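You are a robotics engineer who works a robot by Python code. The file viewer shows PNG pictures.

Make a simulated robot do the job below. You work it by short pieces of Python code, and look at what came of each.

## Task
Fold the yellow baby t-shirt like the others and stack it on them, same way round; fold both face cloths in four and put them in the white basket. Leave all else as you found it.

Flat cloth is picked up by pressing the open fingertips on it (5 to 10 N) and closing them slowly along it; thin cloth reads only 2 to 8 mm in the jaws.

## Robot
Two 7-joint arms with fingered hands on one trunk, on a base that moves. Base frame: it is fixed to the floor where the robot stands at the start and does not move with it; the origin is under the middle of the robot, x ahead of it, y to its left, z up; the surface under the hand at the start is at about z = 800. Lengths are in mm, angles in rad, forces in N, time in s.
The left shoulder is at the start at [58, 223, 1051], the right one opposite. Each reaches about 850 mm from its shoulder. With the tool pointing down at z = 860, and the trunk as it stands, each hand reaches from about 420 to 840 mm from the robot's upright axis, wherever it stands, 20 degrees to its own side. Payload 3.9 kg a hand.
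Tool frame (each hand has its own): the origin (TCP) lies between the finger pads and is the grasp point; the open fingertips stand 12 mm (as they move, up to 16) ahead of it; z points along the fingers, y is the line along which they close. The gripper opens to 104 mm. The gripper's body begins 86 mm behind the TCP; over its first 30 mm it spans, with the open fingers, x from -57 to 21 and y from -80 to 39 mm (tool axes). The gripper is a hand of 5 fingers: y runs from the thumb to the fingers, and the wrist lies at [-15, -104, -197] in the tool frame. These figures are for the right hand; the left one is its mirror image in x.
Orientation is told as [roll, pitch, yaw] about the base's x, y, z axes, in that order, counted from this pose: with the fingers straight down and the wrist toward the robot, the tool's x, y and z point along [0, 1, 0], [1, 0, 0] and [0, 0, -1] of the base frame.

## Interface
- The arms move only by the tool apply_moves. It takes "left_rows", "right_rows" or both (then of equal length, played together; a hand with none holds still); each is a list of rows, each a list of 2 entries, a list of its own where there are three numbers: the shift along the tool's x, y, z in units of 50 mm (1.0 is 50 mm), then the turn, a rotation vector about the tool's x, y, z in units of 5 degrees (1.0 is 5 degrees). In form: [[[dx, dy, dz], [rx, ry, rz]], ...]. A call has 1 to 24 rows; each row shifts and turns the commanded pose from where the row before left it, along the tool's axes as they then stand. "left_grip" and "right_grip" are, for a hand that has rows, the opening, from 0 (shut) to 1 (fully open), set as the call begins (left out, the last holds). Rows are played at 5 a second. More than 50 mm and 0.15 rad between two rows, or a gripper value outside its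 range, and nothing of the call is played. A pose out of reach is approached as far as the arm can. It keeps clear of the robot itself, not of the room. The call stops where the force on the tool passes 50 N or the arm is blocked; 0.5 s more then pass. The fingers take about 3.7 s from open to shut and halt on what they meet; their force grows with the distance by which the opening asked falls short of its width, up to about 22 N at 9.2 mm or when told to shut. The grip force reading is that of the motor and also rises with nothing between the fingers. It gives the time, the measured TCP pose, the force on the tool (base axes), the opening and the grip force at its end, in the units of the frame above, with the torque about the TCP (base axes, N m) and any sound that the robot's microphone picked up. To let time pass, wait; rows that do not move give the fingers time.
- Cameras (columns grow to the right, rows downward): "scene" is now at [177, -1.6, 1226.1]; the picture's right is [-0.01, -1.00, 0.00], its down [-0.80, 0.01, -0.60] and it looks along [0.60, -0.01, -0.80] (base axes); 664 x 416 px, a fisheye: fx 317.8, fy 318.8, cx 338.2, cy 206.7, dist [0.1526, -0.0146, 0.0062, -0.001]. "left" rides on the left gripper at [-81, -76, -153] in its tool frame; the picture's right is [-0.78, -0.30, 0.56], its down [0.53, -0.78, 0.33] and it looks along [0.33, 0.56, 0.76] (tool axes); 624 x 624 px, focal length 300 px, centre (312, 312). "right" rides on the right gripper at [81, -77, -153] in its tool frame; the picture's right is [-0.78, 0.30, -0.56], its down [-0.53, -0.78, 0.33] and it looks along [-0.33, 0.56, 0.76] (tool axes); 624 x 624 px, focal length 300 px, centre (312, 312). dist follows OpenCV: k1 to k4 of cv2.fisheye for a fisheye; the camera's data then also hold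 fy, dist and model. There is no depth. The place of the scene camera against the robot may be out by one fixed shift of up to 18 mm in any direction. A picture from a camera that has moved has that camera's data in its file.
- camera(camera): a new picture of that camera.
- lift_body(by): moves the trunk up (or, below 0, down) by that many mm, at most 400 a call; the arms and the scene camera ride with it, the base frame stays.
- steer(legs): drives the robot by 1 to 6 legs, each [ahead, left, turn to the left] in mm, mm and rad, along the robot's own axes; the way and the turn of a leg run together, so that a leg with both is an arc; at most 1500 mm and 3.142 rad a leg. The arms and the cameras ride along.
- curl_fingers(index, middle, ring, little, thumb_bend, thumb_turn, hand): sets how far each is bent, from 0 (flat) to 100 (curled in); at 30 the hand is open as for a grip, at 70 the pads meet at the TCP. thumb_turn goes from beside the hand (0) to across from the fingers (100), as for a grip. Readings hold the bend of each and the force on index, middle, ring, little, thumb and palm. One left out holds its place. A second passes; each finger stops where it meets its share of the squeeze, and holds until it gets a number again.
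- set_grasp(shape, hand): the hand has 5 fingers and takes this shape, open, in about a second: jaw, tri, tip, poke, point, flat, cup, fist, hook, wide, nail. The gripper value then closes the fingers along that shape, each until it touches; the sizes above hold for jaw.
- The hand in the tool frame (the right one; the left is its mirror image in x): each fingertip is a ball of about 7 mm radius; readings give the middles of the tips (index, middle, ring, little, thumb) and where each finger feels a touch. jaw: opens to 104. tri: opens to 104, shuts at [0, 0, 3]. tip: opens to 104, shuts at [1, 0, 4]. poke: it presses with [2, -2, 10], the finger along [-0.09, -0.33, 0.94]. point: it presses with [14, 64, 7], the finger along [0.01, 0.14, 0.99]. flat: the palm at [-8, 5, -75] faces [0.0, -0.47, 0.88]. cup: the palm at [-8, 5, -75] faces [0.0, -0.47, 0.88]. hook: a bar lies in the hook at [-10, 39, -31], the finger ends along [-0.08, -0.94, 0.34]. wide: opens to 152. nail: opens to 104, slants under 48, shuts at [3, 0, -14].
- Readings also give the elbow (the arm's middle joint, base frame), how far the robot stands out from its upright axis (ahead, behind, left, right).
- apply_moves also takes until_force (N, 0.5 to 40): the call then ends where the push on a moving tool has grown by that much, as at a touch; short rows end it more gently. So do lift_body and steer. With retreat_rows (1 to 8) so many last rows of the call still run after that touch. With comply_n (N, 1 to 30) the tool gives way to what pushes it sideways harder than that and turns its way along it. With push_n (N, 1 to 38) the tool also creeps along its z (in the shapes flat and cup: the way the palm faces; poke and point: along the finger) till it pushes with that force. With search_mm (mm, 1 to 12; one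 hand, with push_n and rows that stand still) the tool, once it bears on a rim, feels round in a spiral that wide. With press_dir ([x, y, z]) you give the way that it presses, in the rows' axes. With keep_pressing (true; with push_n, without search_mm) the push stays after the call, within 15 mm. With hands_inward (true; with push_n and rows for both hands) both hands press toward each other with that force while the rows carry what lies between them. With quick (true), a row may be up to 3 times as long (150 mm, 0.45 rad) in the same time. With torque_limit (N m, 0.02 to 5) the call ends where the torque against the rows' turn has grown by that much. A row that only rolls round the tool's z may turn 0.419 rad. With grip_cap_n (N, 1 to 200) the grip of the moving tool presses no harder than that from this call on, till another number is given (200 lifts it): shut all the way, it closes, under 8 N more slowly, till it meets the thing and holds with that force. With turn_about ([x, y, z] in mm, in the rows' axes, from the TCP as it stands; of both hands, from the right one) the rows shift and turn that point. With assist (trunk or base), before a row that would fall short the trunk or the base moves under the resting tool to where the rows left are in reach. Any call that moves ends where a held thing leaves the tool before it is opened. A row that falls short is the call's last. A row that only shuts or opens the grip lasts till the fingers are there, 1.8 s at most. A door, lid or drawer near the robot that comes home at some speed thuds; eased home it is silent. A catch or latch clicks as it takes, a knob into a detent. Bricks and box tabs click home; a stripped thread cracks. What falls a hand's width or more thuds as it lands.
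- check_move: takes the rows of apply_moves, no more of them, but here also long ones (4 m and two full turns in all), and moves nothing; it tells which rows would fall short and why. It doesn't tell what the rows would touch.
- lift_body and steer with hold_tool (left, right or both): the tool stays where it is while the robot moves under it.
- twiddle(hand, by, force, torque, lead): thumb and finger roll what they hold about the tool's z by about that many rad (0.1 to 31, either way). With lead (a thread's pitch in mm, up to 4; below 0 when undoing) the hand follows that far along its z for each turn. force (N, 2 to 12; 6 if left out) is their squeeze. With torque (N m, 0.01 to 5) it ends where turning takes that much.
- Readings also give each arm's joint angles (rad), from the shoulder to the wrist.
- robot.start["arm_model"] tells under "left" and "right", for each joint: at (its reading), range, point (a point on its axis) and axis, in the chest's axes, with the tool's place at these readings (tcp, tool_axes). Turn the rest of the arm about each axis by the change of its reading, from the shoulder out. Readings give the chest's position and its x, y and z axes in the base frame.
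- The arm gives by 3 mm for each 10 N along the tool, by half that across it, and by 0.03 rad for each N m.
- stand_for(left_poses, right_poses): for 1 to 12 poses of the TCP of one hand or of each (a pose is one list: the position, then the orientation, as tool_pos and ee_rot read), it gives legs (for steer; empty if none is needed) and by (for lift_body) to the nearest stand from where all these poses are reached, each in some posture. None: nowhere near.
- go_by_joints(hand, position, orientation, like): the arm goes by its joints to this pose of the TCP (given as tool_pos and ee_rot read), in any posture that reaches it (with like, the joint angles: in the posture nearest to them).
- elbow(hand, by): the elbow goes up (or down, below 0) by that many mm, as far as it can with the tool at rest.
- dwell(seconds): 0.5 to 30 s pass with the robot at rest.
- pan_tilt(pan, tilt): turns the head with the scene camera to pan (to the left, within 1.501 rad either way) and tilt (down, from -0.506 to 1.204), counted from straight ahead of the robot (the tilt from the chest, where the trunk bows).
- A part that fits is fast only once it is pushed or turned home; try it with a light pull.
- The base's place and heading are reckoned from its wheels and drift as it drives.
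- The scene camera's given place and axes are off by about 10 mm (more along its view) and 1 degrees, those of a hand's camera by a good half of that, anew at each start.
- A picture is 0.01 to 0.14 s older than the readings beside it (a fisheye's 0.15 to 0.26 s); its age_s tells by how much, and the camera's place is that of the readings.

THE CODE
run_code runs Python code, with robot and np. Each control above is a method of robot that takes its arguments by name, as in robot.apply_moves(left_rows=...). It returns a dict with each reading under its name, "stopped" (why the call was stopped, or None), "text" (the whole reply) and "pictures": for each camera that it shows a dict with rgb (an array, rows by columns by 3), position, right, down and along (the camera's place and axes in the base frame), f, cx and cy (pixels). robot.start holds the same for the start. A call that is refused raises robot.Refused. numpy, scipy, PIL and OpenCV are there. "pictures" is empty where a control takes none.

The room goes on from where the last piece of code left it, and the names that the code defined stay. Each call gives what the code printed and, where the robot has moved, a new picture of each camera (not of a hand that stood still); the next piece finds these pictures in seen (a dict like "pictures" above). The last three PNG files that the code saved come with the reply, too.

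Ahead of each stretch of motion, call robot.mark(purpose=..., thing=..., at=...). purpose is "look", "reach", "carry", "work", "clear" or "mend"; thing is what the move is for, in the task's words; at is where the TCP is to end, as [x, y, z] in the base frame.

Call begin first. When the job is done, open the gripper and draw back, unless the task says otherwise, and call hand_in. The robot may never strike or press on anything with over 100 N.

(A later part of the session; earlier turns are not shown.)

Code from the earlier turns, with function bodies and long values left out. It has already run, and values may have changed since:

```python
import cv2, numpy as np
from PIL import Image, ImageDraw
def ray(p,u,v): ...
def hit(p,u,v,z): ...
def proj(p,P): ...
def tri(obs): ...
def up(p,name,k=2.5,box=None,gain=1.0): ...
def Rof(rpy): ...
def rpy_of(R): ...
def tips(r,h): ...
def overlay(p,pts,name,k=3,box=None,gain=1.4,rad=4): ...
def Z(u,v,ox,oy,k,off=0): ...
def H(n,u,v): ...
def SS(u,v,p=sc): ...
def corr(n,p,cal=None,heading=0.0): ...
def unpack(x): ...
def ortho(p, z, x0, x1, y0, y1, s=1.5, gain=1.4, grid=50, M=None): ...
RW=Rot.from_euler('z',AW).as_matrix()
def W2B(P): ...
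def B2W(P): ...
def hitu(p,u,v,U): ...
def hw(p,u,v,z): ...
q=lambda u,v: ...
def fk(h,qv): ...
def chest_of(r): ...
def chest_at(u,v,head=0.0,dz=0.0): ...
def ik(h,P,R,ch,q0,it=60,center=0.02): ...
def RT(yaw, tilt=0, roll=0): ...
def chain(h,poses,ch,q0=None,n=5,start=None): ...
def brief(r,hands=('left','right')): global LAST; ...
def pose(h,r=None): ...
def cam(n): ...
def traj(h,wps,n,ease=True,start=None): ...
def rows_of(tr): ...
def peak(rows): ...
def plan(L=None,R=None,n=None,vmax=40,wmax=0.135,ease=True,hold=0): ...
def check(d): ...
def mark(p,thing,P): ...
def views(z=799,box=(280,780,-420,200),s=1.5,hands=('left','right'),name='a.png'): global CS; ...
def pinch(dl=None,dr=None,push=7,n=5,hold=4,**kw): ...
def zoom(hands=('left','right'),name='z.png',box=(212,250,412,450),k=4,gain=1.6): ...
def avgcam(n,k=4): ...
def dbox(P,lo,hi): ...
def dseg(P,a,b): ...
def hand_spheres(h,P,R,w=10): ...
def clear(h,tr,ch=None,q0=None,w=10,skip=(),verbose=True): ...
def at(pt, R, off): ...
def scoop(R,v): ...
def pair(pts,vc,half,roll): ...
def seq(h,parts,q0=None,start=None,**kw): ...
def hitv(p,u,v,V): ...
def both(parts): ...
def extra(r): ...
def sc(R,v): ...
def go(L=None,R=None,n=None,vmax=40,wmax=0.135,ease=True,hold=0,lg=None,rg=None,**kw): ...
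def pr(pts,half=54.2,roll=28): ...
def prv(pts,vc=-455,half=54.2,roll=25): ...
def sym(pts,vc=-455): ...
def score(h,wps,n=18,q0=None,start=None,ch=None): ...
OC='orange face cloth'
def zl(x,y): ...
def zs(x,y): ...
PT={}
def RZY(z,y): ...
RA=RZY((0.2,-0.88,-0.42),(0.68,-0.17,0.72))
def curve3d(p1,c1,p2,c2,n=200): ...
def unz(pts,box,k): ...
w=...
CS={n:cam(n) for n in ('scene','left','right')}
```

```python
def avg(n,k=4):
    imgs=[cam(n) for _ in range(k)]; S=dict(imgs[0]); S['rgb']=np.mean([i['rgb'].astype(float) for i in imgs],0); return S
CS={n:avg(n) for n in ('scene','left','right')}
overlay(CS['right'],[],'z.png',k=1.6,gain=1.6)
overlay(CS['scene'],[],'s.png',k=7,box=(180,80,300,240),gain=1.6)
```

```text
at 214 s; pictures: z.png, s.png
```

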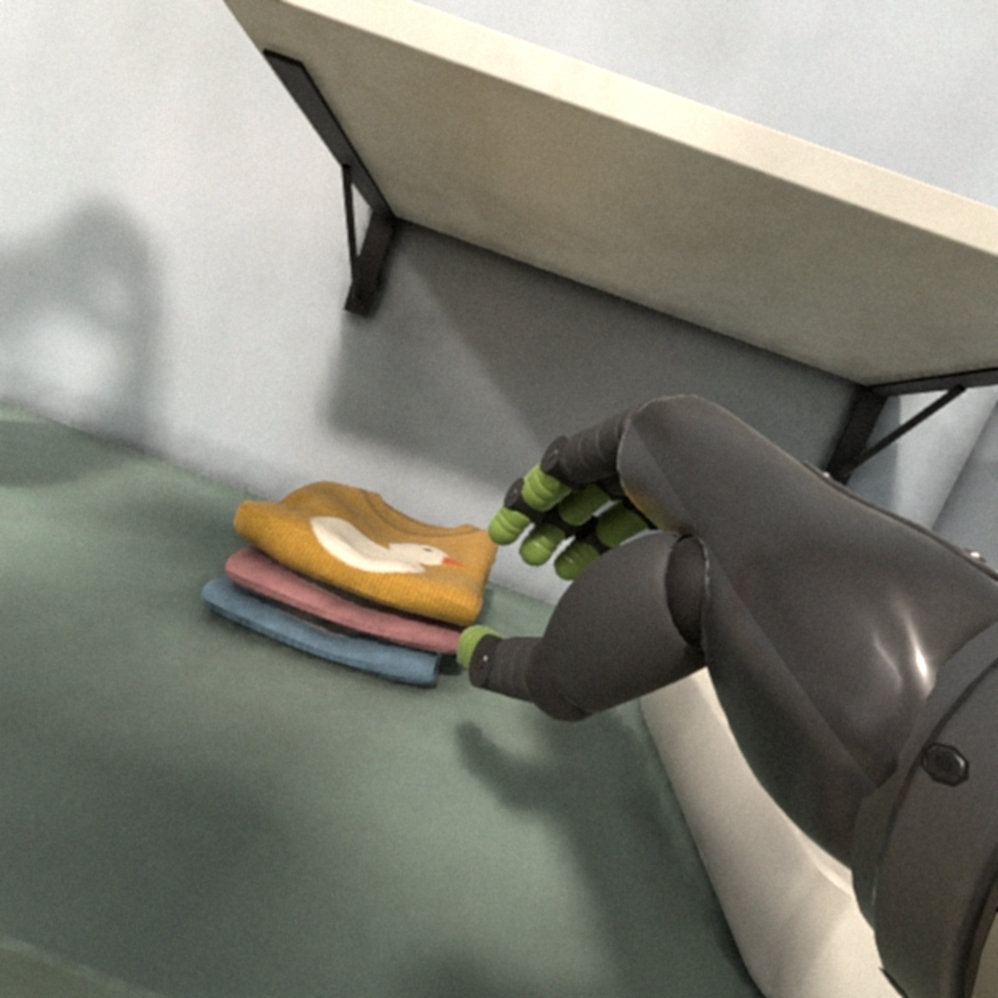

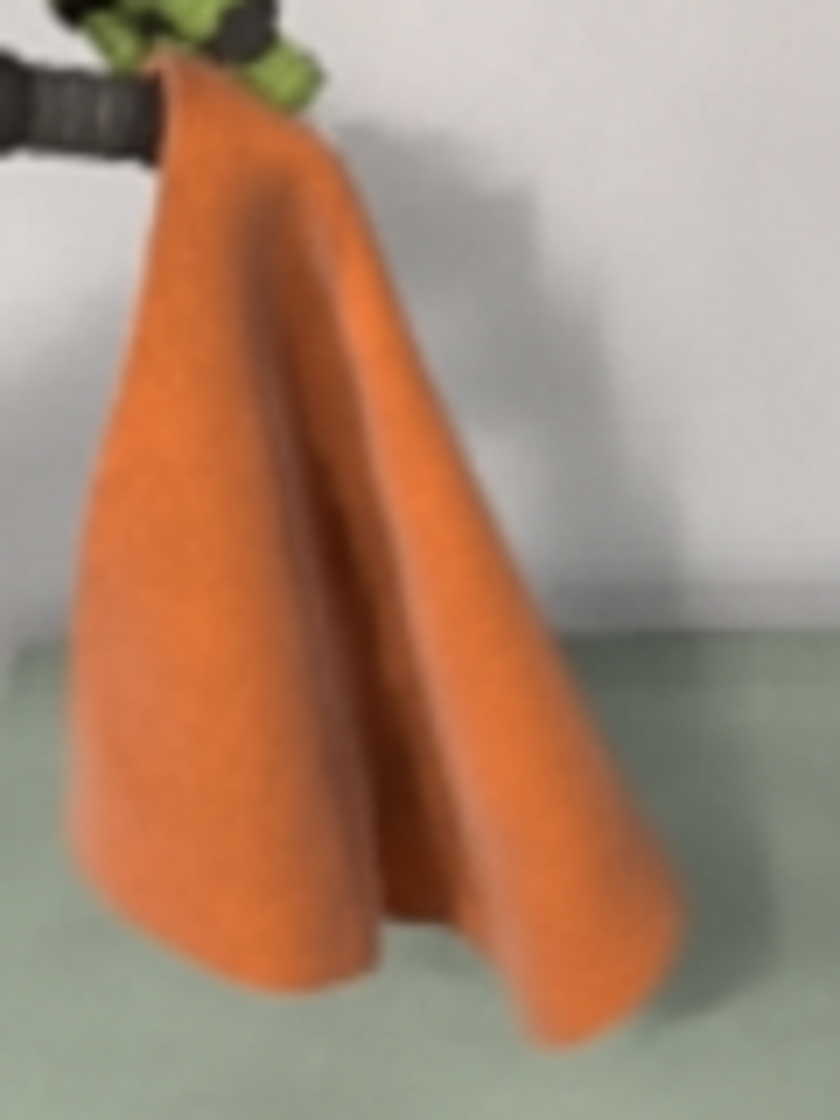

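```python
S=CS['scene']; P0=pose('left')[0]
for nm,px in [('B',(190,201)),('bulge',(222,221.5)),('C',(259,229)),('r',(277,211))]:
    o=B2W(S['position']); d=B2W(ray(S,*px)*1000)/1000
    print(nm,[( (o+d*t).round().tolist(), round(np.linalg.norm(o+d*t-P0))) for t in (540,580,620,660,700)])
# edge AB in the left camera
curve3d(S,[(203,100),(198,135),(191,165)],CS['left'],[(310,365),(330,400),(352,465),(362,520),(372,590),(376,623)])
for y3,t3,r3 in [(0,42,0),(10,42,-10),(20,42,-20),(30,42,-25),(0,30,10),(10,30,0),(20,30,-10),(0,55,10)]:
  for P in ([480,-170,1150],[480,-230,1150]):
    print((y3,t3,r3),P,*score('left',[(P,RT(y3,t3,r3))],n=12))
```

```text
B [([395.0, -75.0, 1029.0], 171), ([420.0, -58.0, 1003.0], 188), ([445.0, -41.0, 977.0], 211), ([471.0, -24.0, 951.0], 239), ([496.0, -7.0, 925.0], 270)]
bulge [([384.0, -122.0, 992.0], 199), ([408.0, -108.0, 964.0], 216), ([432.0, -95.0, 935.0], 238), ([457.0, -81.0, 906.0], 264), ([481.0, -68.0, 878.0], 294)]
C [([385.0, -180.0, 971.0], 222), ([410.0, -170.0, 941.0], 239), ([434.0, -161.0, 911.0], 261), ([459.0, -152.0, 881.0], 286), ([483.0, -143.0, 850.0], 315)]
r [([412.0, -209.0, 986.0], 208), ([438.0, -202.0, 957.0], 224), ([465.0, -195.0, 928.0], 246), ([491.0, -187.0, 899.0], 273), ([518.0, -180.0, 870.0], 302)]
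[203 100] [(0.05, [456.0, -119.0, 1170.0], np.float64(0.2))]
[198 135] [(0.45, [437.0, -105.0, 1124.0], np.float64(0.0))]
[191 165] [(0.91, [426.0, -82.0, 1077.0], np.float64(0.1))]
(0, 42, 0) [480, -170, 1150] 14.6 2.3 0.0 104.2 [ 0.6 -0.1 -0.2  2.3  2.9  1.5 -3. ]
(0, 42, 0) [480, -230, 1150] 14.9 2.21 0.0 117.7 [ 0.7  0.  -0.5  2.2  2.8  1.5 -2.7]
(10, 42, -10) [480, -170, 1150] 15.1 2.39 0.0 92.6 [ 0.6 -0.1 -0.2  2.3  2.9  1.5 -2.9]
(10, 42, -10) [480, -230, 1150] 15.6 2.38 0.0 102.1 [ 0.6 -0.1 -0.5  2.2  2.7  1.5 -2.7]
(20, 42, -20) [480, -170, 1150] 15.5 2.47 0.0 74.0 [ 0.5 -0.1 -0.3  2.3  2.8  1.4 -2.7]
(20, 42, -20) [480, -230, 1150] 15.2 2.15 0.0 80.9 [ 0.7  0.  -0.6  2.2  2.7  1.5 -2.4]
(30, 42, -25) [480, -170, 1150] 16.0 2.5 0.0 63.0 [ 0.5 -0.2 -0.3  2.2  2.6  1.4 -2.6]
(30, 42, -25) [480, -230, 1150] 16.0 2.26 0.0 68.9 [ 0.6 -0.1 -0.6  2.2  2.5  1.5 -2.4]
(0, 30, 10) [480, -170, 1150] 7.6 0.8 0.33 0.0 [ 1.9  0.7 -1.7  2.1  0.6 -1.6  1.5]
(0, 30, 10) [480, -230, 1150] 8.5 0.84 0.35 0.1 [ 1.9  0.5 -1.7  2.   0.7 -1.6  1.6]
(10, 30, 0) [480, -170, 1150] 10.5 0.61 0.0 285.1 [ 3.  -0.4 -2.6  2.4  2.9  0.4  0.7]
(10, 30, 0) [480, -230, 1150] 11.2 0.75 0.0 251.5 [ 3.  -0.4 -2.6  2.1  2.9  0.1  1.1]
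(20, 30, -10) [480, -170, 1150] 10.9 0.68 0.0 291.3 [ 3.  -0.4 -2.6  2.4  2.9  0.4  0.9]
(20, 30, -10) [480, -230, 1150] 11.6 0.74 0.0 260.0 [ 3.  -0.4 -2.6  2.1  2.9  0.1  1.2]
(0, 55, 10) [480, -170, 1150] 15.0 2.26 0.0 41.7 [ 0.5  0.1 -0.5  2.2  2.6  1.3 -2.7]
(0, 55, 10) [480, -230, 1150] 15.8 2.27 0.0 42.9 [ 0.6 -0.  -0.6  2.2  2.4  1.3 -2.7]
at 214 s; pictures: none, as the robot has not moved
```

```python
def fmt(s): return [float(x) for x in s[:4]], s[4].round(2).tolist()
for P in ([510,-170,1160],[510,-230,1160],[550,-190,1160]):
  for y3,t3,r3 in [(25,40,5),(40,40,-5),(55,42,-20)]:
    w=[([490,-145,1160],RT(-22,27,-8)),([500,(-145+P[1])/2,1160],RT(0,27,0)),(P,RT(y3,t3,r3))]
    print(P,(y3,t3,r3),*fmt(score('left',w,n=20)))
def RH(az,pitch,lean=0):
    # handshake pose of the right hand: z at azimuth/pitch(down +), y to its right; lean>0 turns y upward
    a,p,l=np.radians([az,pitch,lean]); z=np.array([np.cos(a)*np.cos(p),np.sin(a)*np.cos(p),-np.sin(p)]); y=np.array([np.sin(a),-np.cos(a),0]); x=np.cross(y,z)
    return RZY(z,y*np.cos(l)+x*np.sin(l))
for P in ([380,-240,990],[380,-300,990]):
  for az,pi,le in [(15,20,25),(30,20,25),(0,20,25)]:
    w=[([400,-420,950],RH(28,28,55)),(P,RH(az,pi,le))]
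    print(P,(az,pi,le),*fmt(score('right',w,n=16)))
```

```text
[510, -170, 1160] (25, 40, 5) [8.5, 0.46, 0.24, 0.0] [2.1, 0.34, -2.04, 1.92, 0.72, -1.77, 1.97]
[510, -170, 1160] (40, 40, -5) [9.2, 0.49, 0.18, 0.0] [2.12, 0.27, -2.08, 1.85, 0.83, -1.83, 2.18]
[510, -170, 1160] (55, 42, -20) [9.9, 0.47, 0.11, 0.0] [2.13, 0.21, -2.14, 1.85, 0.84, -1.89, 2.45]
[510, -230, 1160] (25, 40, 5) [8.9, 0.44, 0.22, 0.0] [2.1, 0.16, -2.03, 1.79, 0.82, -1.79, 2.01]
[510, -230, 1160] (40, 40, -5) [9.5, 0.47, 0.17, 0.0] [2.13, 0.08, -2.08, 1.71, 0.94, -1.83, 2.21]
[510, -230, 1160] (55, 42, -20) [10.3, 0.48, 0.12, 0.0] [2.15, 0.01, -2.15, 1.71, 0.97, -1.87, 2.48]
[550, -190, 1160] (25, 40, 5) [8.6, 0.45, 0.31, 0.0] [2.04, 0.27, -2.02, 1.73, 0.7, -1.7, 1.9]
[550, -190, 1160] (40, 40, -5) [9.1, 0.48, 0.22, 0.0] [2.04, 0.21, -2.03, 1.66, 0.77, -1.78, 2.08]
[550, -190, 1160] (55, 42, -20) [9.8, 0.47, 0.16, 0.0] [2.03, 0.16, -2.08, 1.65, 0.76, -1.85, 2.33]
[380, -240, 990] (15, 20, 25) [4.4, 0.12, 0.26, 0.0] [0.19, -0.14, -1.09, 1.81, 1.75, 1.47, -0.99]
[380, -240, 990] (30, 20, 25) [3.6, 0.09, 0.33, 0.0] [0.2, 0.04, -1.08, 1.98, 1.97, 1.26, -1.04]
[380, -240, 990] (0, 20, 25) [5.4, 0.13, 0.12, 0.0] [0.27, -0.29, -1.11, 1.58, 1.65, 1.74, -0.92]
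[380, -300, 990] (15, 20, 25) [3.9, 0.1, 0.34, 0.0] [0.15, 0.02, -1.03, 1.98, 1.81, 1.44, -1.02]
[380, -300, 990] (30, 20, 25) [3.1, 0.08, 0.32, 0.0] [0.17, 0.21, -1.01, 2.13, 2.05, 1.24, -1.04]
[380, -300, 990] (0, 20, 25) [4.8, 0.12, 0.24, 0.0] [0.18, -0.16, -1.03, 1.79, 1.64, 1.64, -0.98]
at 214 s; pictures: none, as the robot has not moved
```

```python
wl=[([492,-145,1163],RT(-22,27,-8)),([510,-175,1162],RT(0,27,0)),([530,-205,1162],RT(40,40,-5))]
wr=[([400,-480,930],RH(35,30,60)),([370,-390,985],RH(35,20,35))]
both([(wl,wr,20)])
d=plan(wl,wr,n=20); check(d)
mark('reach',OC,[370,-390,985])
r=go(wl,wr,n=20,hold=2)
CS={n:avg(n,2) for n in ('scene','left','right')}
overlay(CS['scene'],[],'s.png',k=4,box=(170,20,430,290),gain=1.4)
```

```text
left ik (np.float64(0.0), 20) margin (np.float64(0.2), 'j6', 20) {} elbow end [ 264.  -45. 1357.]
right ik (np.float64(0.0), 20) margin (np.float64(0.23), 'j4', 20) {'side': (57, 'elbow', 0)} elbow end [  13. -713.  943.]
check: 20 rows [[7.83, 0.09], [12.6, 0.04]] every row is in reach
left fingertips at the last pose, as now bent (base frame): [[568.0, -95.0, 1163.0], [555.0, -87.0, 1161.0], [539.0, -79.0, 1161.0], [524.0, -74.0, 1170.0], [557.0, -100.0, 1154.0]]
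right fingertips at the last pose, as now bent (base frame): [[458.0, -315.0, 1000.0], [462.0, -325.0, 987.0], [464.0, -338.0, 976.0], [460.0, -357.0, 970.0], [423.0, -298.0, 969.0]]
t 222.4 stopped: None {}
  left W [ 529.9 -206.  1161.9] z [0.55, 0.35, -0.76] y [0.58, 0.49, 0.65] F [-0.2  0.5 -0.8] w 0.0 gf 22.0 ff [0.1, 0.0, 0.0, 0.0, 0.1, 0.0] elb [ 273.  -35. 1338.] q [2.019, 0.192, -1.972, 1.71, 0.761, -1.874, 2.086]
  right W [ 369.9 -391.   984.7] z [0.77, 0.54, -0.34] y [0.63, -0.55, 0.54] F [-0.3  0.2 -0.1] w 33.9 gf 0.0 ff [0.1, 0.0, 0.0, 0.1, 0.1, 0.0] elb [  12. -713.  943.] q [0.113, 0.654, -0.927, 2.288, 2.098, 1.012, -0.895]
at 223 s; pictures: scene, right, left, s.png
```

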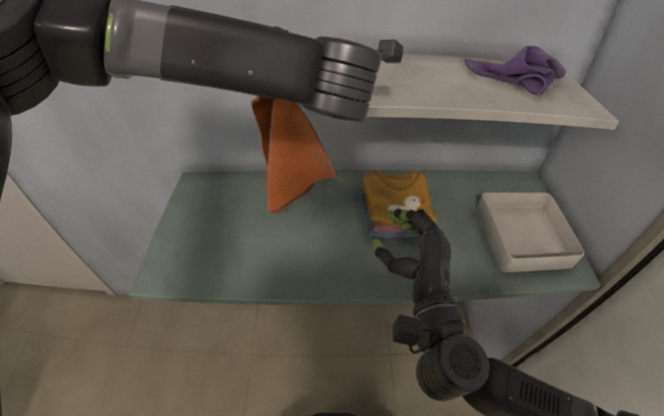

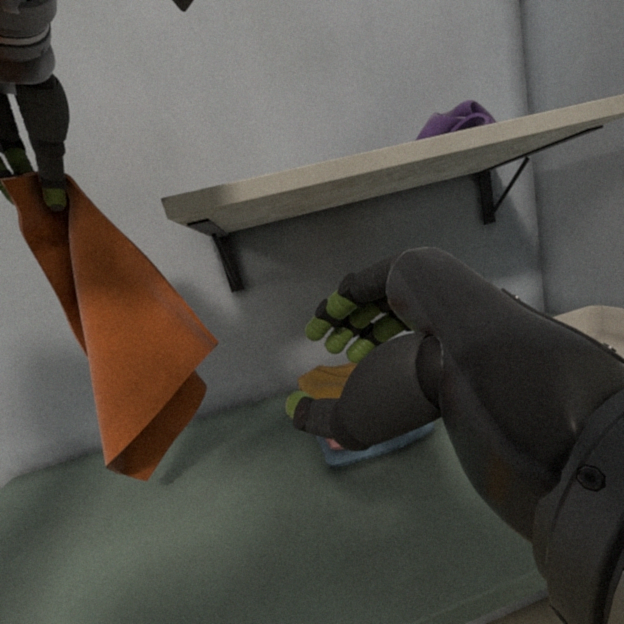

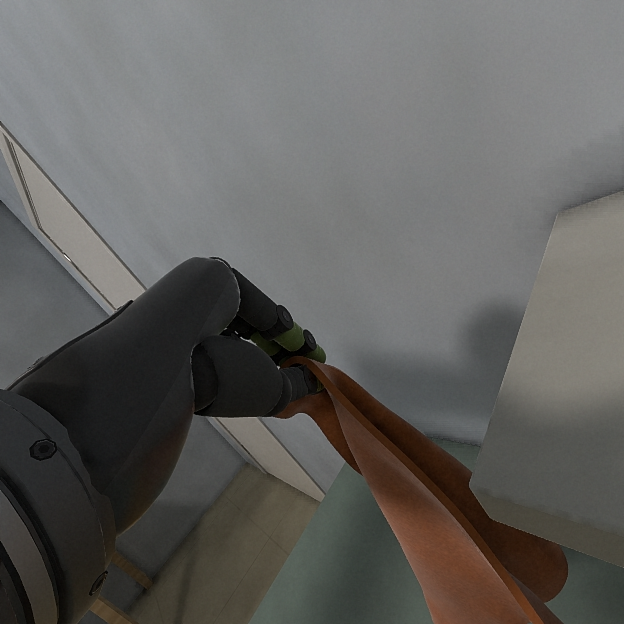

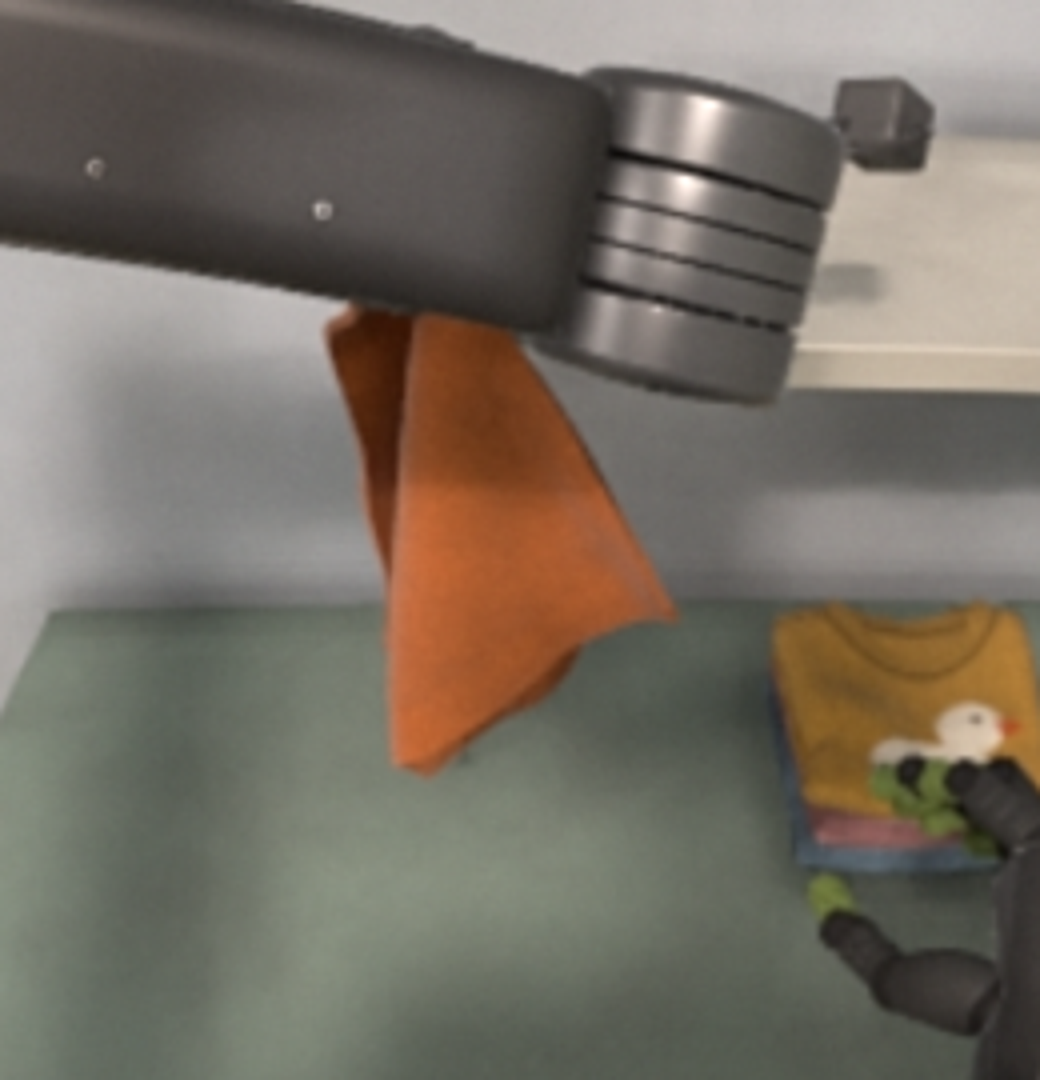

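```python
CS={n:avg(n,3) for n in ('scene','right')}
W=Image.new('RGB',(1500,1000))
W.paste(overlay(CS['scene'],[],None,k=7,box=(245,85,345,225),gain=1.6),(0,0))
W.paste(overlay(CS['right'],[],None,k=3,box=(0,160,266,493),gain=1.8),(700,0)); W.save('z.png')
```

```text
at 224 s; pictures: z.png
```

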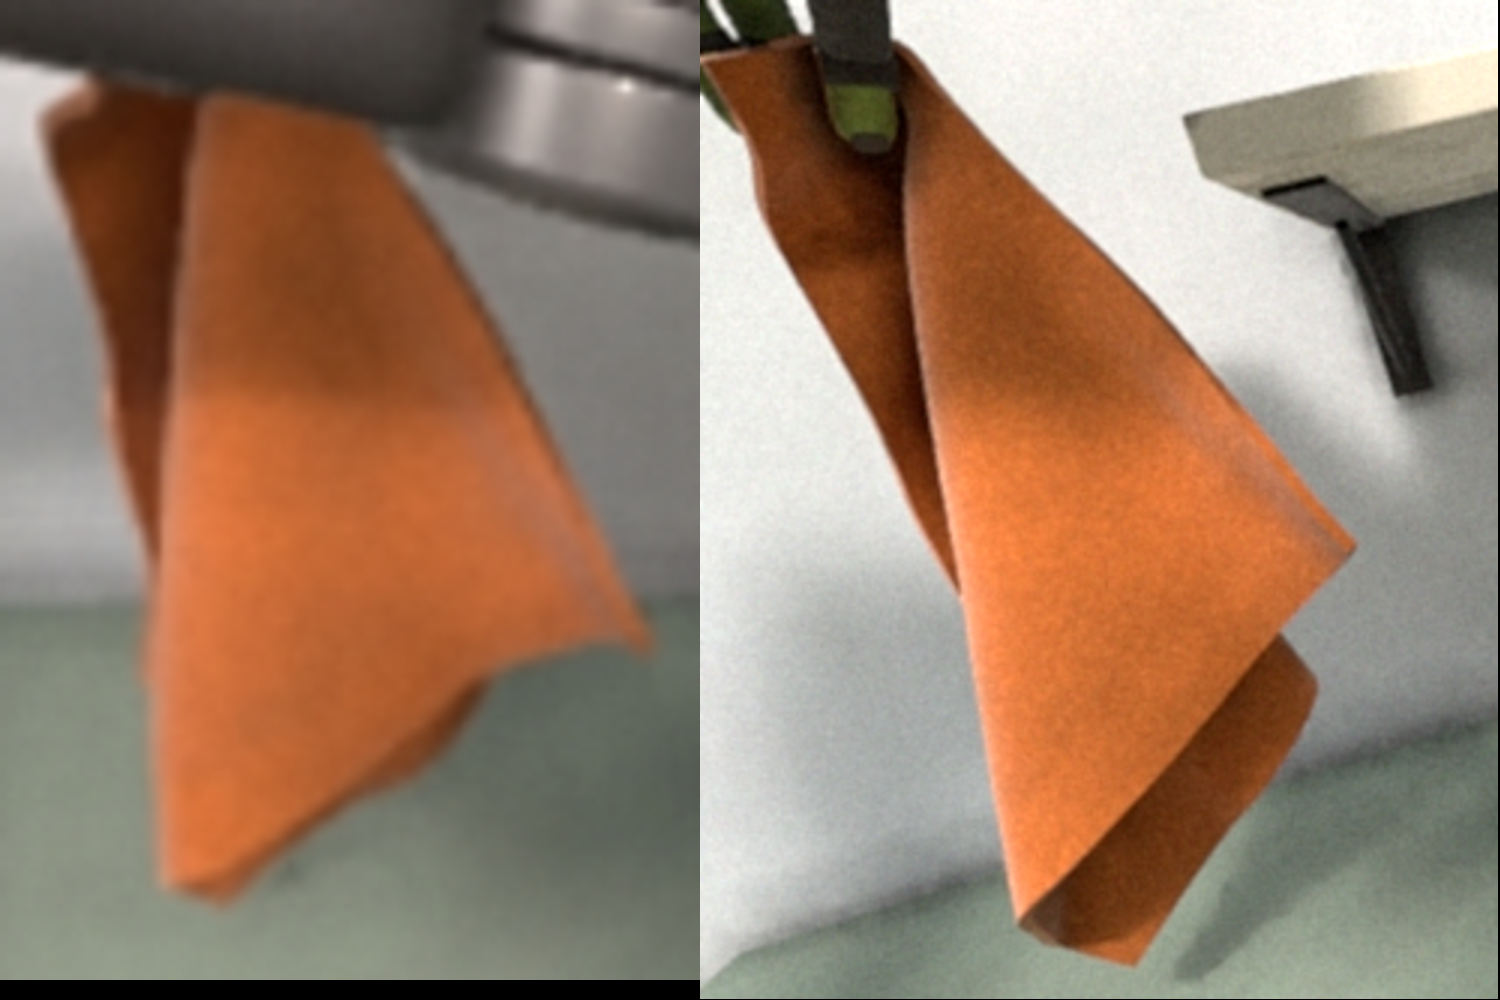

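```python
S,R_=CS['scene'],CS['right']
us=lambda pts: unz(pts,(245,85),7)
ur=lambda pts: unz([(x-700,y) for x,y in pts],(0,160),3)
for nm,a,b in [('B',(652,657),(1355,547)),('fold',(165,885),(1016,920)),('C',(228,907),(1138,966)),('A',(40,122),(703,62))]:
    X,e=tri([(S,*us([a])[0]),(R_,*ur([b])[0])]); PT[nm]=B2W(X); print(nm,B2W(X).round(),np.round(e,1))
print('AB'); curve3d(R_,ur([(1320,500),(1270,440),(1200,360),(1100,255)]),S,us([(375,125),(440,230),(500,335),(560,455),(610,565),(652,657)]))
print('BC'); curve3d(R_,ur([(1325,582),(1280,630),(1200,725),(1100,840)]),S,us([(652,657),(610,640),(560,648),(490,675),(400,745),(300,820),(200,880),(165,885)]))
print(pose('left')[0])
```

```text
B [ 493. -313.  987.] [1. 1.]
fold [ 496. -168.  895.] [0.3 0.3]
C [ 536. -175.  840.] [0.7 0.7]
A [ 477. -192. 1160.] [10.2 10.2]
AB
[206. 326.] [(0.62, [577.0, -287.0, 991.0], np.float64(1.0))]
[190. 306.] [(0.62, [532.0, -289.0, 1025.0], np.float64(0.9))]
[166. 280.] [(0.62, [487.0, -290.0, 1058.0], np.float64(0.4))]
[133. 244.] [(0.21, [520.0, -262.0, 1098.0], np.float64(0.0)), (0.99, [388.0, -311.0, 1081.0], np.float64(0.0))]
BC
[208. 354.] [(0.11, [513.0, -296.0, 974.0], np.float64(0.2))]
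[193. 370.] [(0.26, [520.0, -274.0, 960.0], np.float64(0.1))]
[166. 401.] [(0.51, [511.0, -240.0, 938.0], np.float64(0.1))]
[133. 440.] [(0.79, [498.0, -202.0, 913.0], np.float64(0.1))]
[ 529.9 -206.  1161.9]
at 224 s; pictures: none, as the robot has not moved
```

```python
RB=RH(55,5,18); RBw=RW.T@RB
PB=np.array([510,-292,996.])
w=[(PB-RBw[:,2]*75,RB),(PB,RB)]
seq('right',[(w,10)])
mark('reach',OC,PB)
r=go(None,w,n=10,hold=1)
p1=cam('right')
overlay(p1,[],'z.png',k=3.5,box=(180,200,480,480),gain=1.8)
```

```text
right ik (np.float64(0.0), 10) margin (np.float64(0.23), 'j4', 0) {} elbow end [ 115. -625.  931.]
    q [0.45, 0.35, -0.85, 1.73, 2.2, 0.52, -0.46]
t 227.6 stopped: None {}
  right W [ 509.8 -291.5  994.6] z [0.57, 0.82, -0.09] y [0.8, -0.52, 0.3] F [-0.3 -0.   0.2] w 33.9 gf 0.1 ff [0.1, 0.0, 0.1, 0.0, 0.0, 0.0] elb [ 115. -625.  930.] q [0.443, 0.353, -0.855, 1.74, 2.204, 0.529, -0.463]
at 228 s; pictures: scene, right, z.png
```

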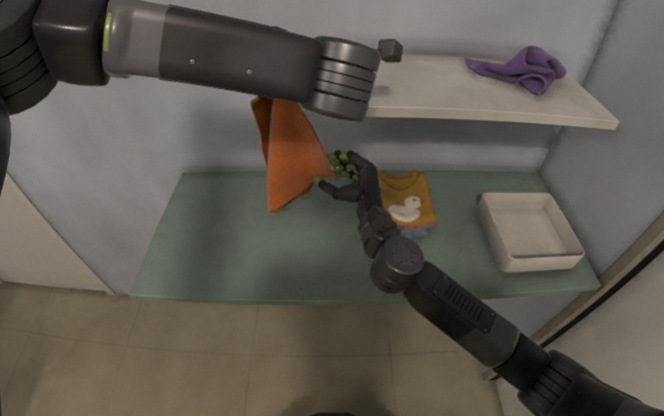

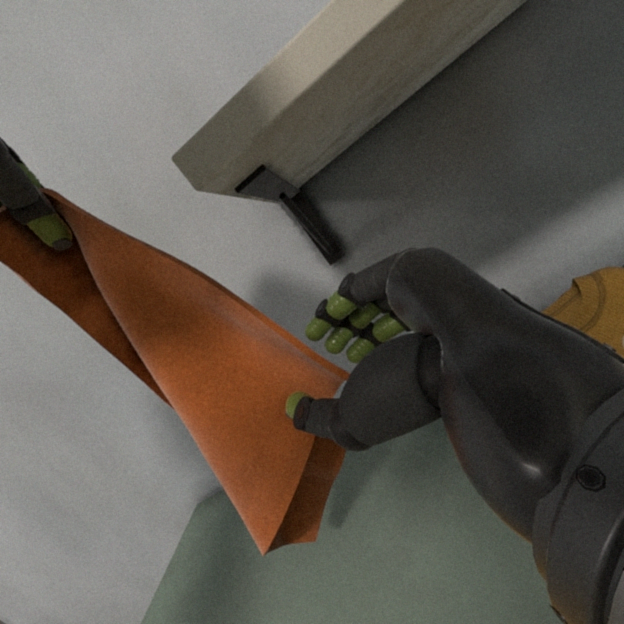

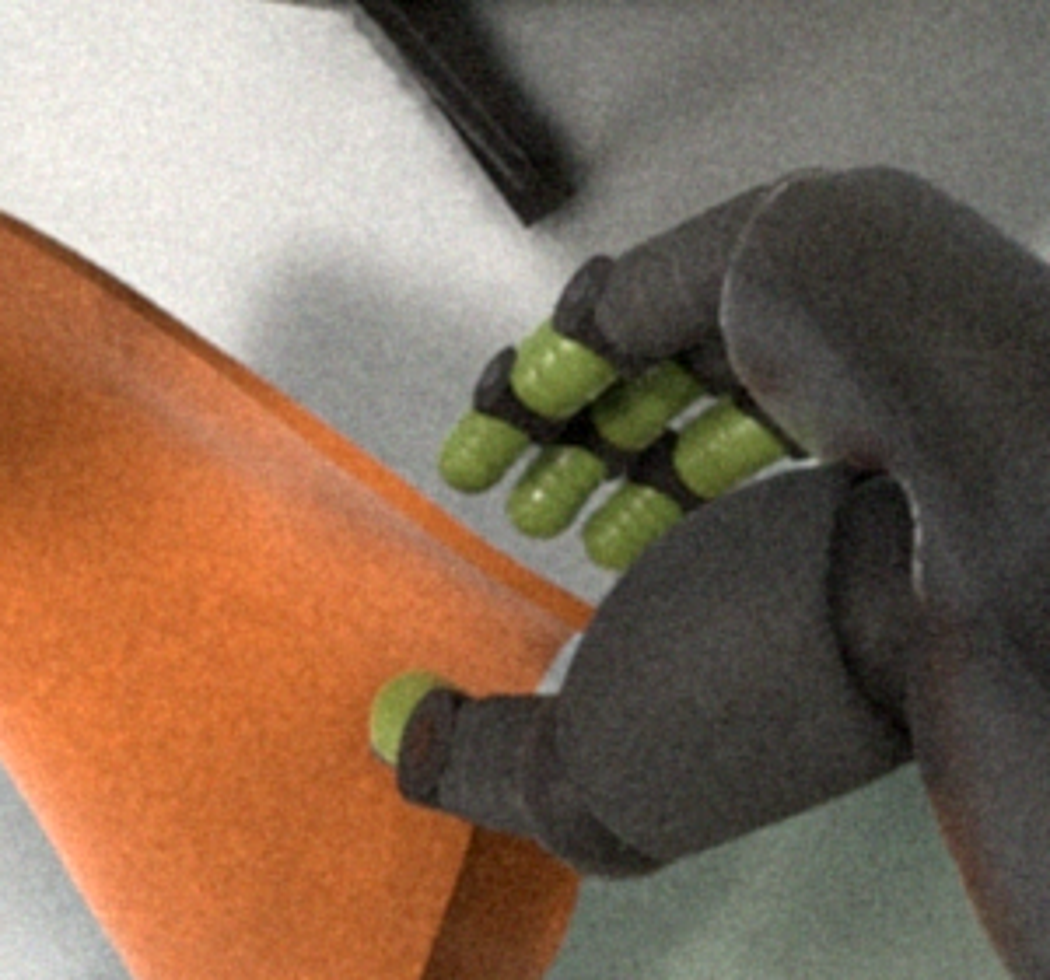

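```python
mark('reach',OC,PB)
r=go(None,[(PB+RBw[:,2]*4+RBw[:,0]*2,RB)],n=3,hold=5,rg=0)
p1=cam('right')
overlay(p1,[],'z.png',k=3,box=(180,200,480,480),gain=1.8)
wl=[([480,-150,1120],RT(20,36,-5)),([435,-108,1068],RT(0,35,-5))]
wr=[([465,-302,1030],RT(-8,48,42)),([435,-296,1068],RT(0,35,22))]
both([(wl,wr,14)]); print(fmt(score('left',wl)),fmt(score('right',wr)))
tl,tr=traj('left',wl,14),traj('right',wr,14); print([round(np.linalg.norm(a[0]-b[0])) for a,b in zip(tl,tr)])
check(plan(wl,wr,n=14))
```

```text
t 229.7 stopped: None {}
  right W [ 512.  -288.8  997.7] z [0.57, 0.82, -0.09] y [0.8, -0.52, 0.3] F [-0.3  0.3  0.2] w 0.0 gf 21.5 ff [0.1, 0.1, 0.1, 0.0, 0.0, 0.1] elb [ 118. -623.  932.] q [0.456, 0.347, -0.86, 1.737, 2.218, 0.536, -0.473]
left ik (np.float64(0.0), 14) margin (np.float64(0.11), 'j4', 14) {} elbow end [ 148.  188. 1286.]
right ik (np.float64(25.2), 13) margin (np.float64(0.0), 'j5', 11) {'shelf': (44, 'pip', 11)} elbow end [  68. -423.  912.]
([4.0, 0.07, 0.11, 0.0], [2.07, 1.01, -2.29, 2.4, 0.13, -1.16, 1.95]) ([7.9, 0.86, 0.0, 27.9], [0.26, -0.3, -0.39, 2.23, 2.86, 1.25, -2.89])
[186, 186, 186, 186, 185, 184, 184, 183, 183, 183, 184, 185, 185, 187, 188]
check: 14 rows [[14.3, 0.06], [13.16, 0.1]] right hand would fall short: row 12, 13, 14 (row 12: joint 5 at its end (1 is at the shoulder); short by 12.0 mm and 0.087 rad; another posture of the arm reaches the last pose; with assist the robot looks for a place from which the rows are in reach)
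left fingertips at the last pose, as now bent (base frame): [[456.0, -26.0, 1068.0], [450.0, -10.0, 1066.0], [443.0, 6.0, 1066.0], [436.0, 20.0, 1076.0], [443.0, -21.0, 1060.0]]
right fingertips at the last pose, as now bent (base frame): [[488.0, -196.0, 1069.0], [493.0, -212.0, 1062.0], [495.0, -229.0, 1059.0], [496.0, -247.0, 1065.0], [480.0, -205.0, 1060.0]]
at 231 s; pictures: scene, right, z.png
```

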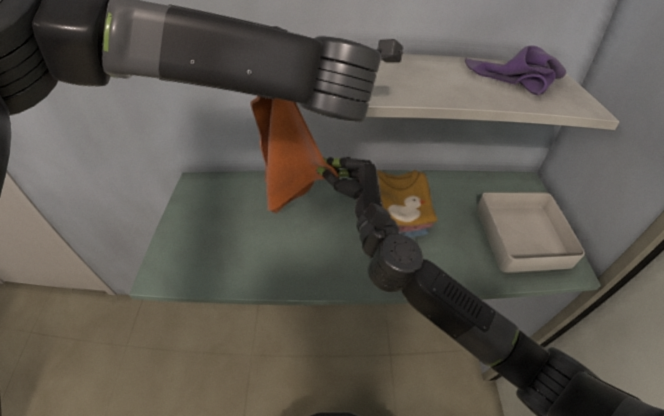

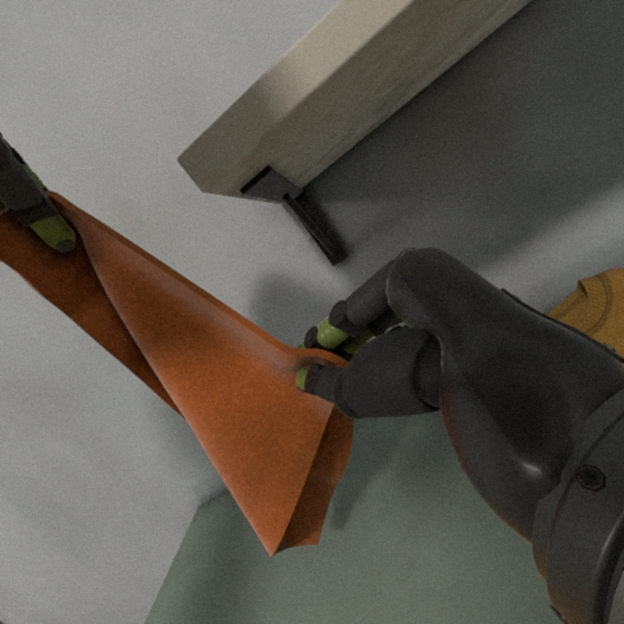

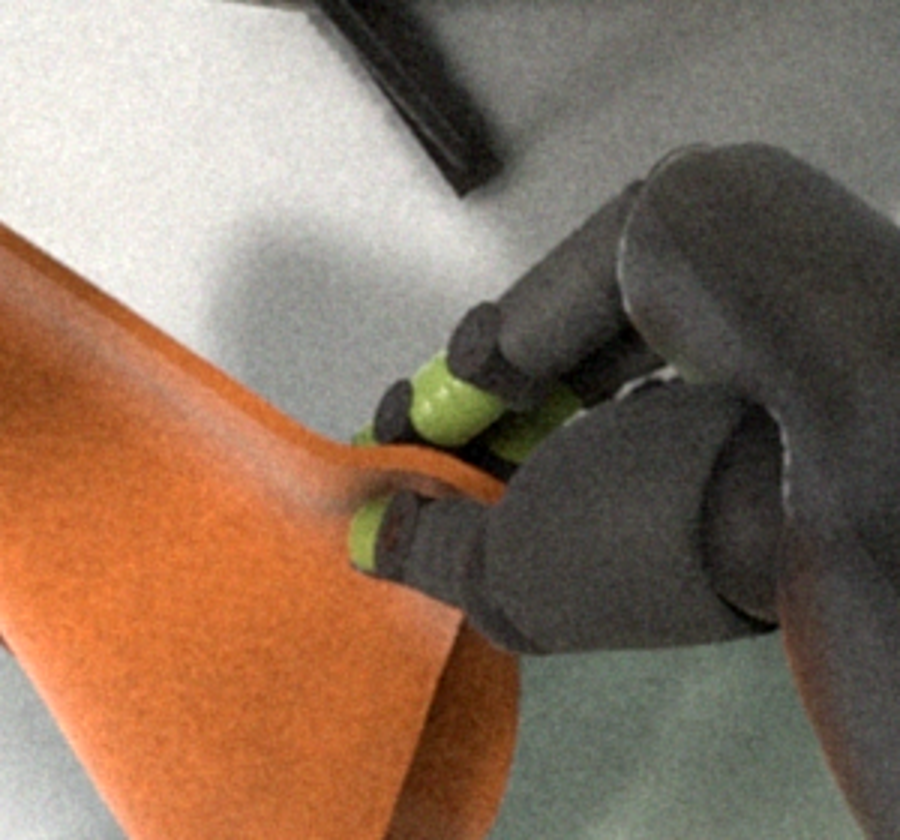

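```python
def chk(L=None,R=None,n=None,**k):
    t=robot.check_move(**plan(L,R,n,**k))['text']; return t.split('\n')[0][:260]
for u,z,t,ro in [(450,1060,45,35),(480,1060,45,30),(480,1060,55,30),(480,1060,35,40),(480,1060,25,30),(520,1050,50,28)]:
    wr=[([u,-290,z],RT(0,t,ro))]
    print((u,z,t,ro),fmt(score('right',wr)),chk(None,wr,14))
```

```text
(450, 1060, 45, 35) ([3.8, 0.06, 0.05, 0.0], [1.06, 0.66, -1.4, 2.15, 2.81, 0.97, -1.28]) every row is in reach
(480, 1060, 45, 30) ([4.2, 0.16, 0.0, 0.6], [1.24, 0.62, -1.55, 2.07, 2.86, 1.04, -1.22]) every row is in reach
(480, 1060, 55, 30) ([3.0, 0.06, 0.28, 0.0], [0.87, 0.57, -1.23, 2.04, 2.59, 0.89, -1.42]) every row is in reach
(480, 1060, 35, 40) ([5.8, 0.25, 0.0, 0.1], [1.91, 0.5, -2.29, 2.04, 2.86, 0.92, -0.34]) every row is in reach
(480, 1060, 25, 30) ([7.6, 0.68, 0.0, 94.3], [2.35, 0.07, -2.57, 2.07, 2.86, 0.83, 0.13]) right hand would fall short: row 9, 10, 11, 12, 13 (row 9: joint 5 at its end (1 is at the shoulder); short by 6.0 mm and 0.07 rad; another posture of the arm reaches the last pose; with assist the robot looks for a place from which the rows are in reach)
(520, 1050, 50, 28) ([3.2, 0.07, 0.13, 0.0], [1.01, 0.54, -1.31, 1.91, 2.73, 0.89, -1.39]) every row is in reach
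at 231 s; pictures: scene
```

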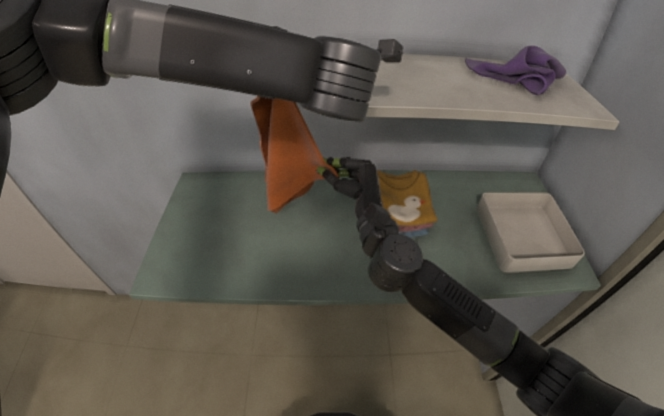

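```python
wl=[([490,-148,1115],RT(20,41,-5)),([452,-98,1056],RT(0,44,-5))]
wr=[([478,-298,1022],RT(-8,55,50)),([452,-286,1056],RT(0,52,30))]
both([(wl,wr,14)]); print(chk(wl,wr,14))
tl,tr=traj('left',wl,14),traj('right',wr,14); print([round(np.linalg.norm(a[0]-b[0])) for a,b in zip(tl,tr)])
mark('work',OC,[452,-286,1056])
r=go(wl,wr,n=14,hold=2)
CS={n:avg(n,2) for n in ('scene','left','right')}
overlay(CS['scene'],[],'s.png',k=4,box=(170,60,430,290),gain=1.4)
```

```text
left ik (np.float64(0.0), 14) margin (np.float64(0.16), 'j6', 0) {} elbow end [ 153.  192. 1257.]
right ik (np.float64(0.0), 14) margin (np.float64(0.22), 'j5', 14) {'shelf': (40, 'pip', 12)} elbow end [ 188. -687. 1021.]
every row is in reach
[186, 185, 185, 184, 184, 183, 183, 184, 184, 186, 188, 189, 188, 187, 188]
t 234.8 stopped: None {}
  left W [ 452.   -98.5 1056.3] z [0.69, -0.09, -0.72] y [0.72, 0.01, 0.69] F [ 0.6 -0.  -0.7] w 0.0 gf 22.1 ff [0.0, 0.0, 0.0, 0.0, 0.0, 0.1] elb [ 146.  199. 1233.] q [1.785, 1.068, -2.147, 2.354, -0.19, -1.201, 1.955]
  right W [ 451.9 -286.  1056.2] z [0.68, 0.5, -0.53] y [0.61, 0.01, 0.79] F [-0.3  0.4 -0.4] w 0.0 gf 21.9 ff [0.0, 0.0, 0.0, 0.0, 0.0, 0.1] elb [ 187. -689. 1021.] q [0.84, 0.576, -1.236, 2.136, 2.641, 0.974, -1.487]
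at 235 s; pictures: scene, right, left, s.png
```

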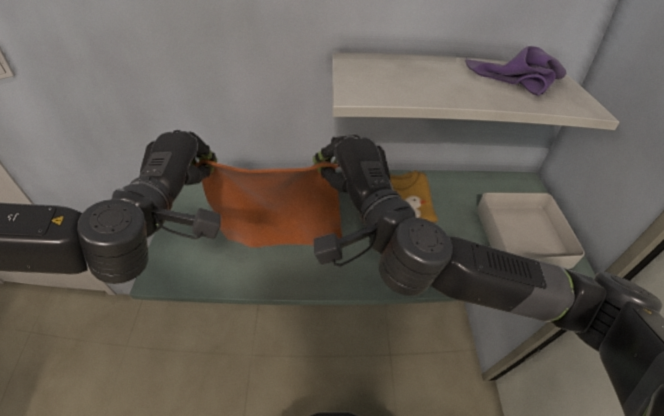

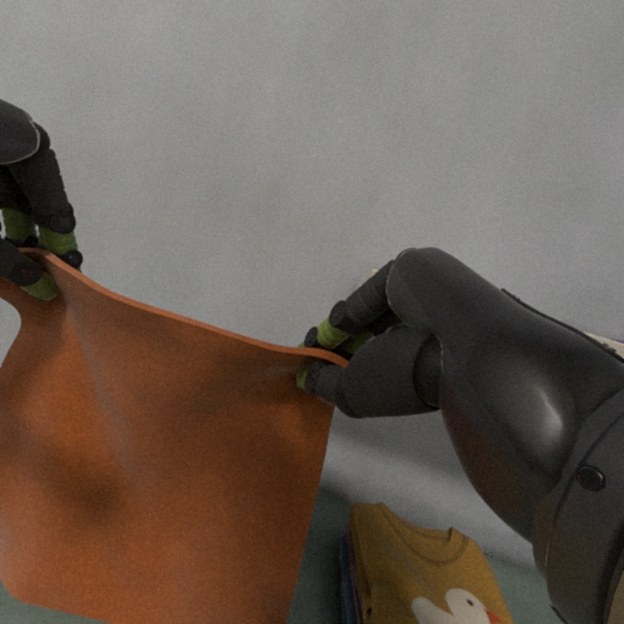

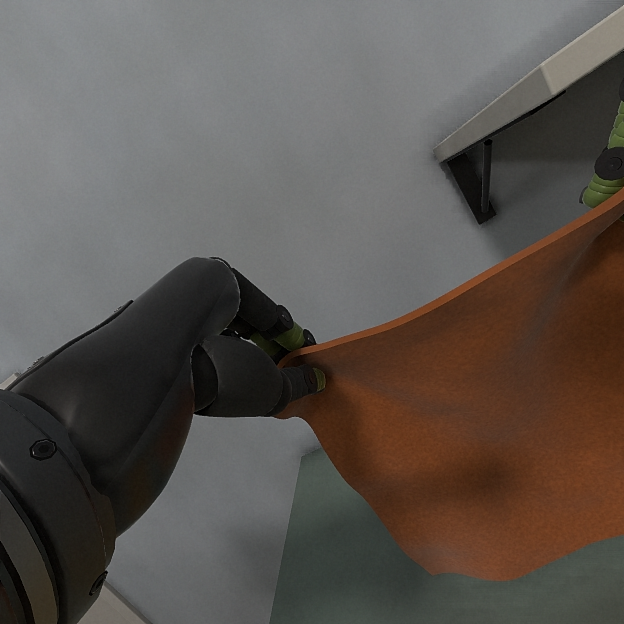

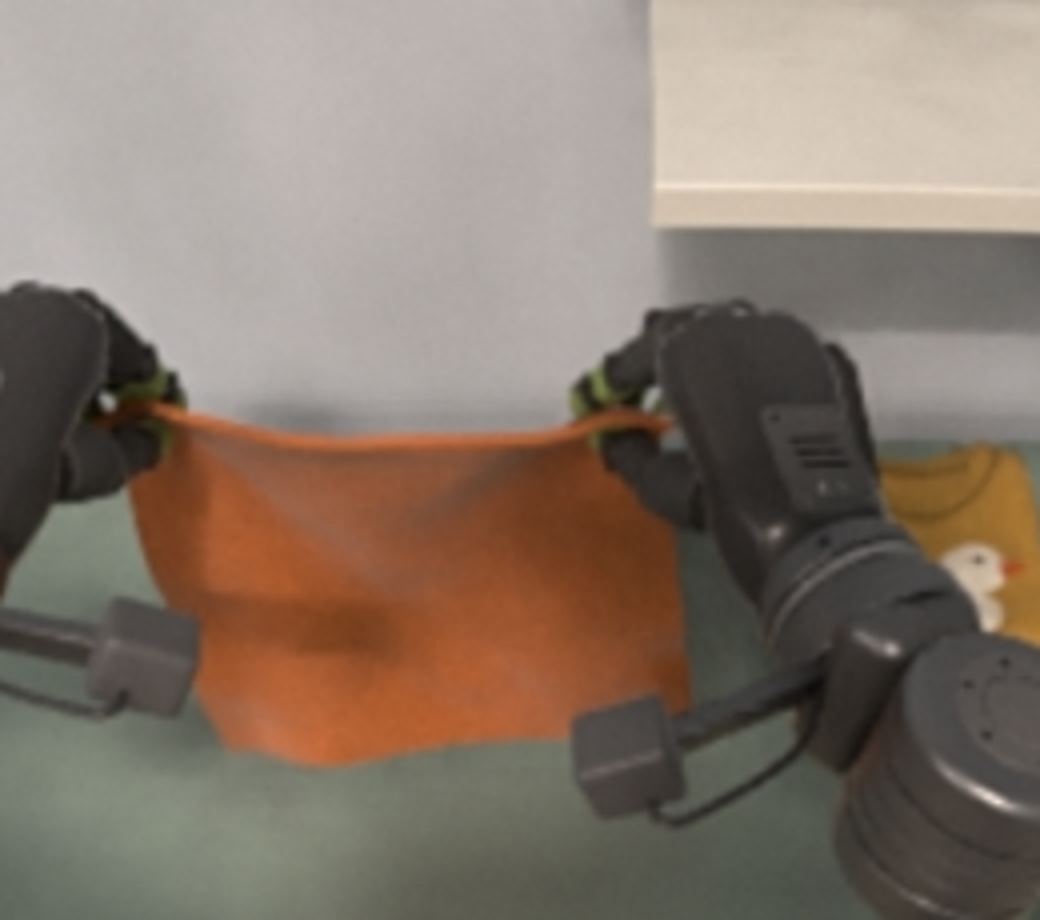

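```python
CS={n:avg(n,2) for n in ('scene','left','right')}
S,L_,R_=CS['scene'],CS['left'],CS['right']
for nm,o in [('D',[(L_,433,573),(S,227.5,247)]),('D3',[(L_,433,573),(R_,13,598)]),('low',[(L_,500,581),(S,252,251)]),('A',[(L_,280,418),(S,195,166)])]:
    X,e=tri(o); print(nm,B2W(X).round(),np.round(e,1))
curve3d(L_,[(560,562),(600,543),(622,535)],S,[(252,251),(270,248),(290,245),(313,245)])
print('right side'); curve3d(R_,[(333,410),(322,470),(305,550),(290,620)],S,[(333,185),(339,192),(340,210),(342,235)])
W=Image.new('RGB',(1500,700))
W.paste(overlay(S,[],None,k=4,box=(180,130,367,290),gain=1.6),(0,0))
W.paste(overlay(L_,[],None,k=2,box=(250,280,624,624),gain=1.8),(750,0)); W.save('z.png')
```

```text
D [537. -32. 721.] [8.9 8.9]
D3 [600.  -4. 620.] [10.2 10.2]
low [ 495. -109.  759.] [4.4 4.4]
A [ 491.  -43. 1019.] [6.2 6.2]
[560 562] [(0.4, [496.0, -167.0, 768.0], np.float64(0.0))]
[600 543] [(0.65, [500.0, -204.0, 771.0], np.float64(0.1))]
[622 535] [(0.8, [507.0, -223.0, 761.0], np.float64(0.0))]
right side
[333 410] [(0.01, [405.0, -302.0, 1052.0], np.float64(0.1))]
[322 470] [(0.14, [450.0, -310.0, 998.0], np.float64(0.1))]
[305 550] [(0.55, [446.0, -315.0, 949.0], np.float64(0.0))]
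[290 620] [(0.86, [433.0, -318.0, 916.0], np.float64(0.0))]
at 237 s; pictures: z.png
```

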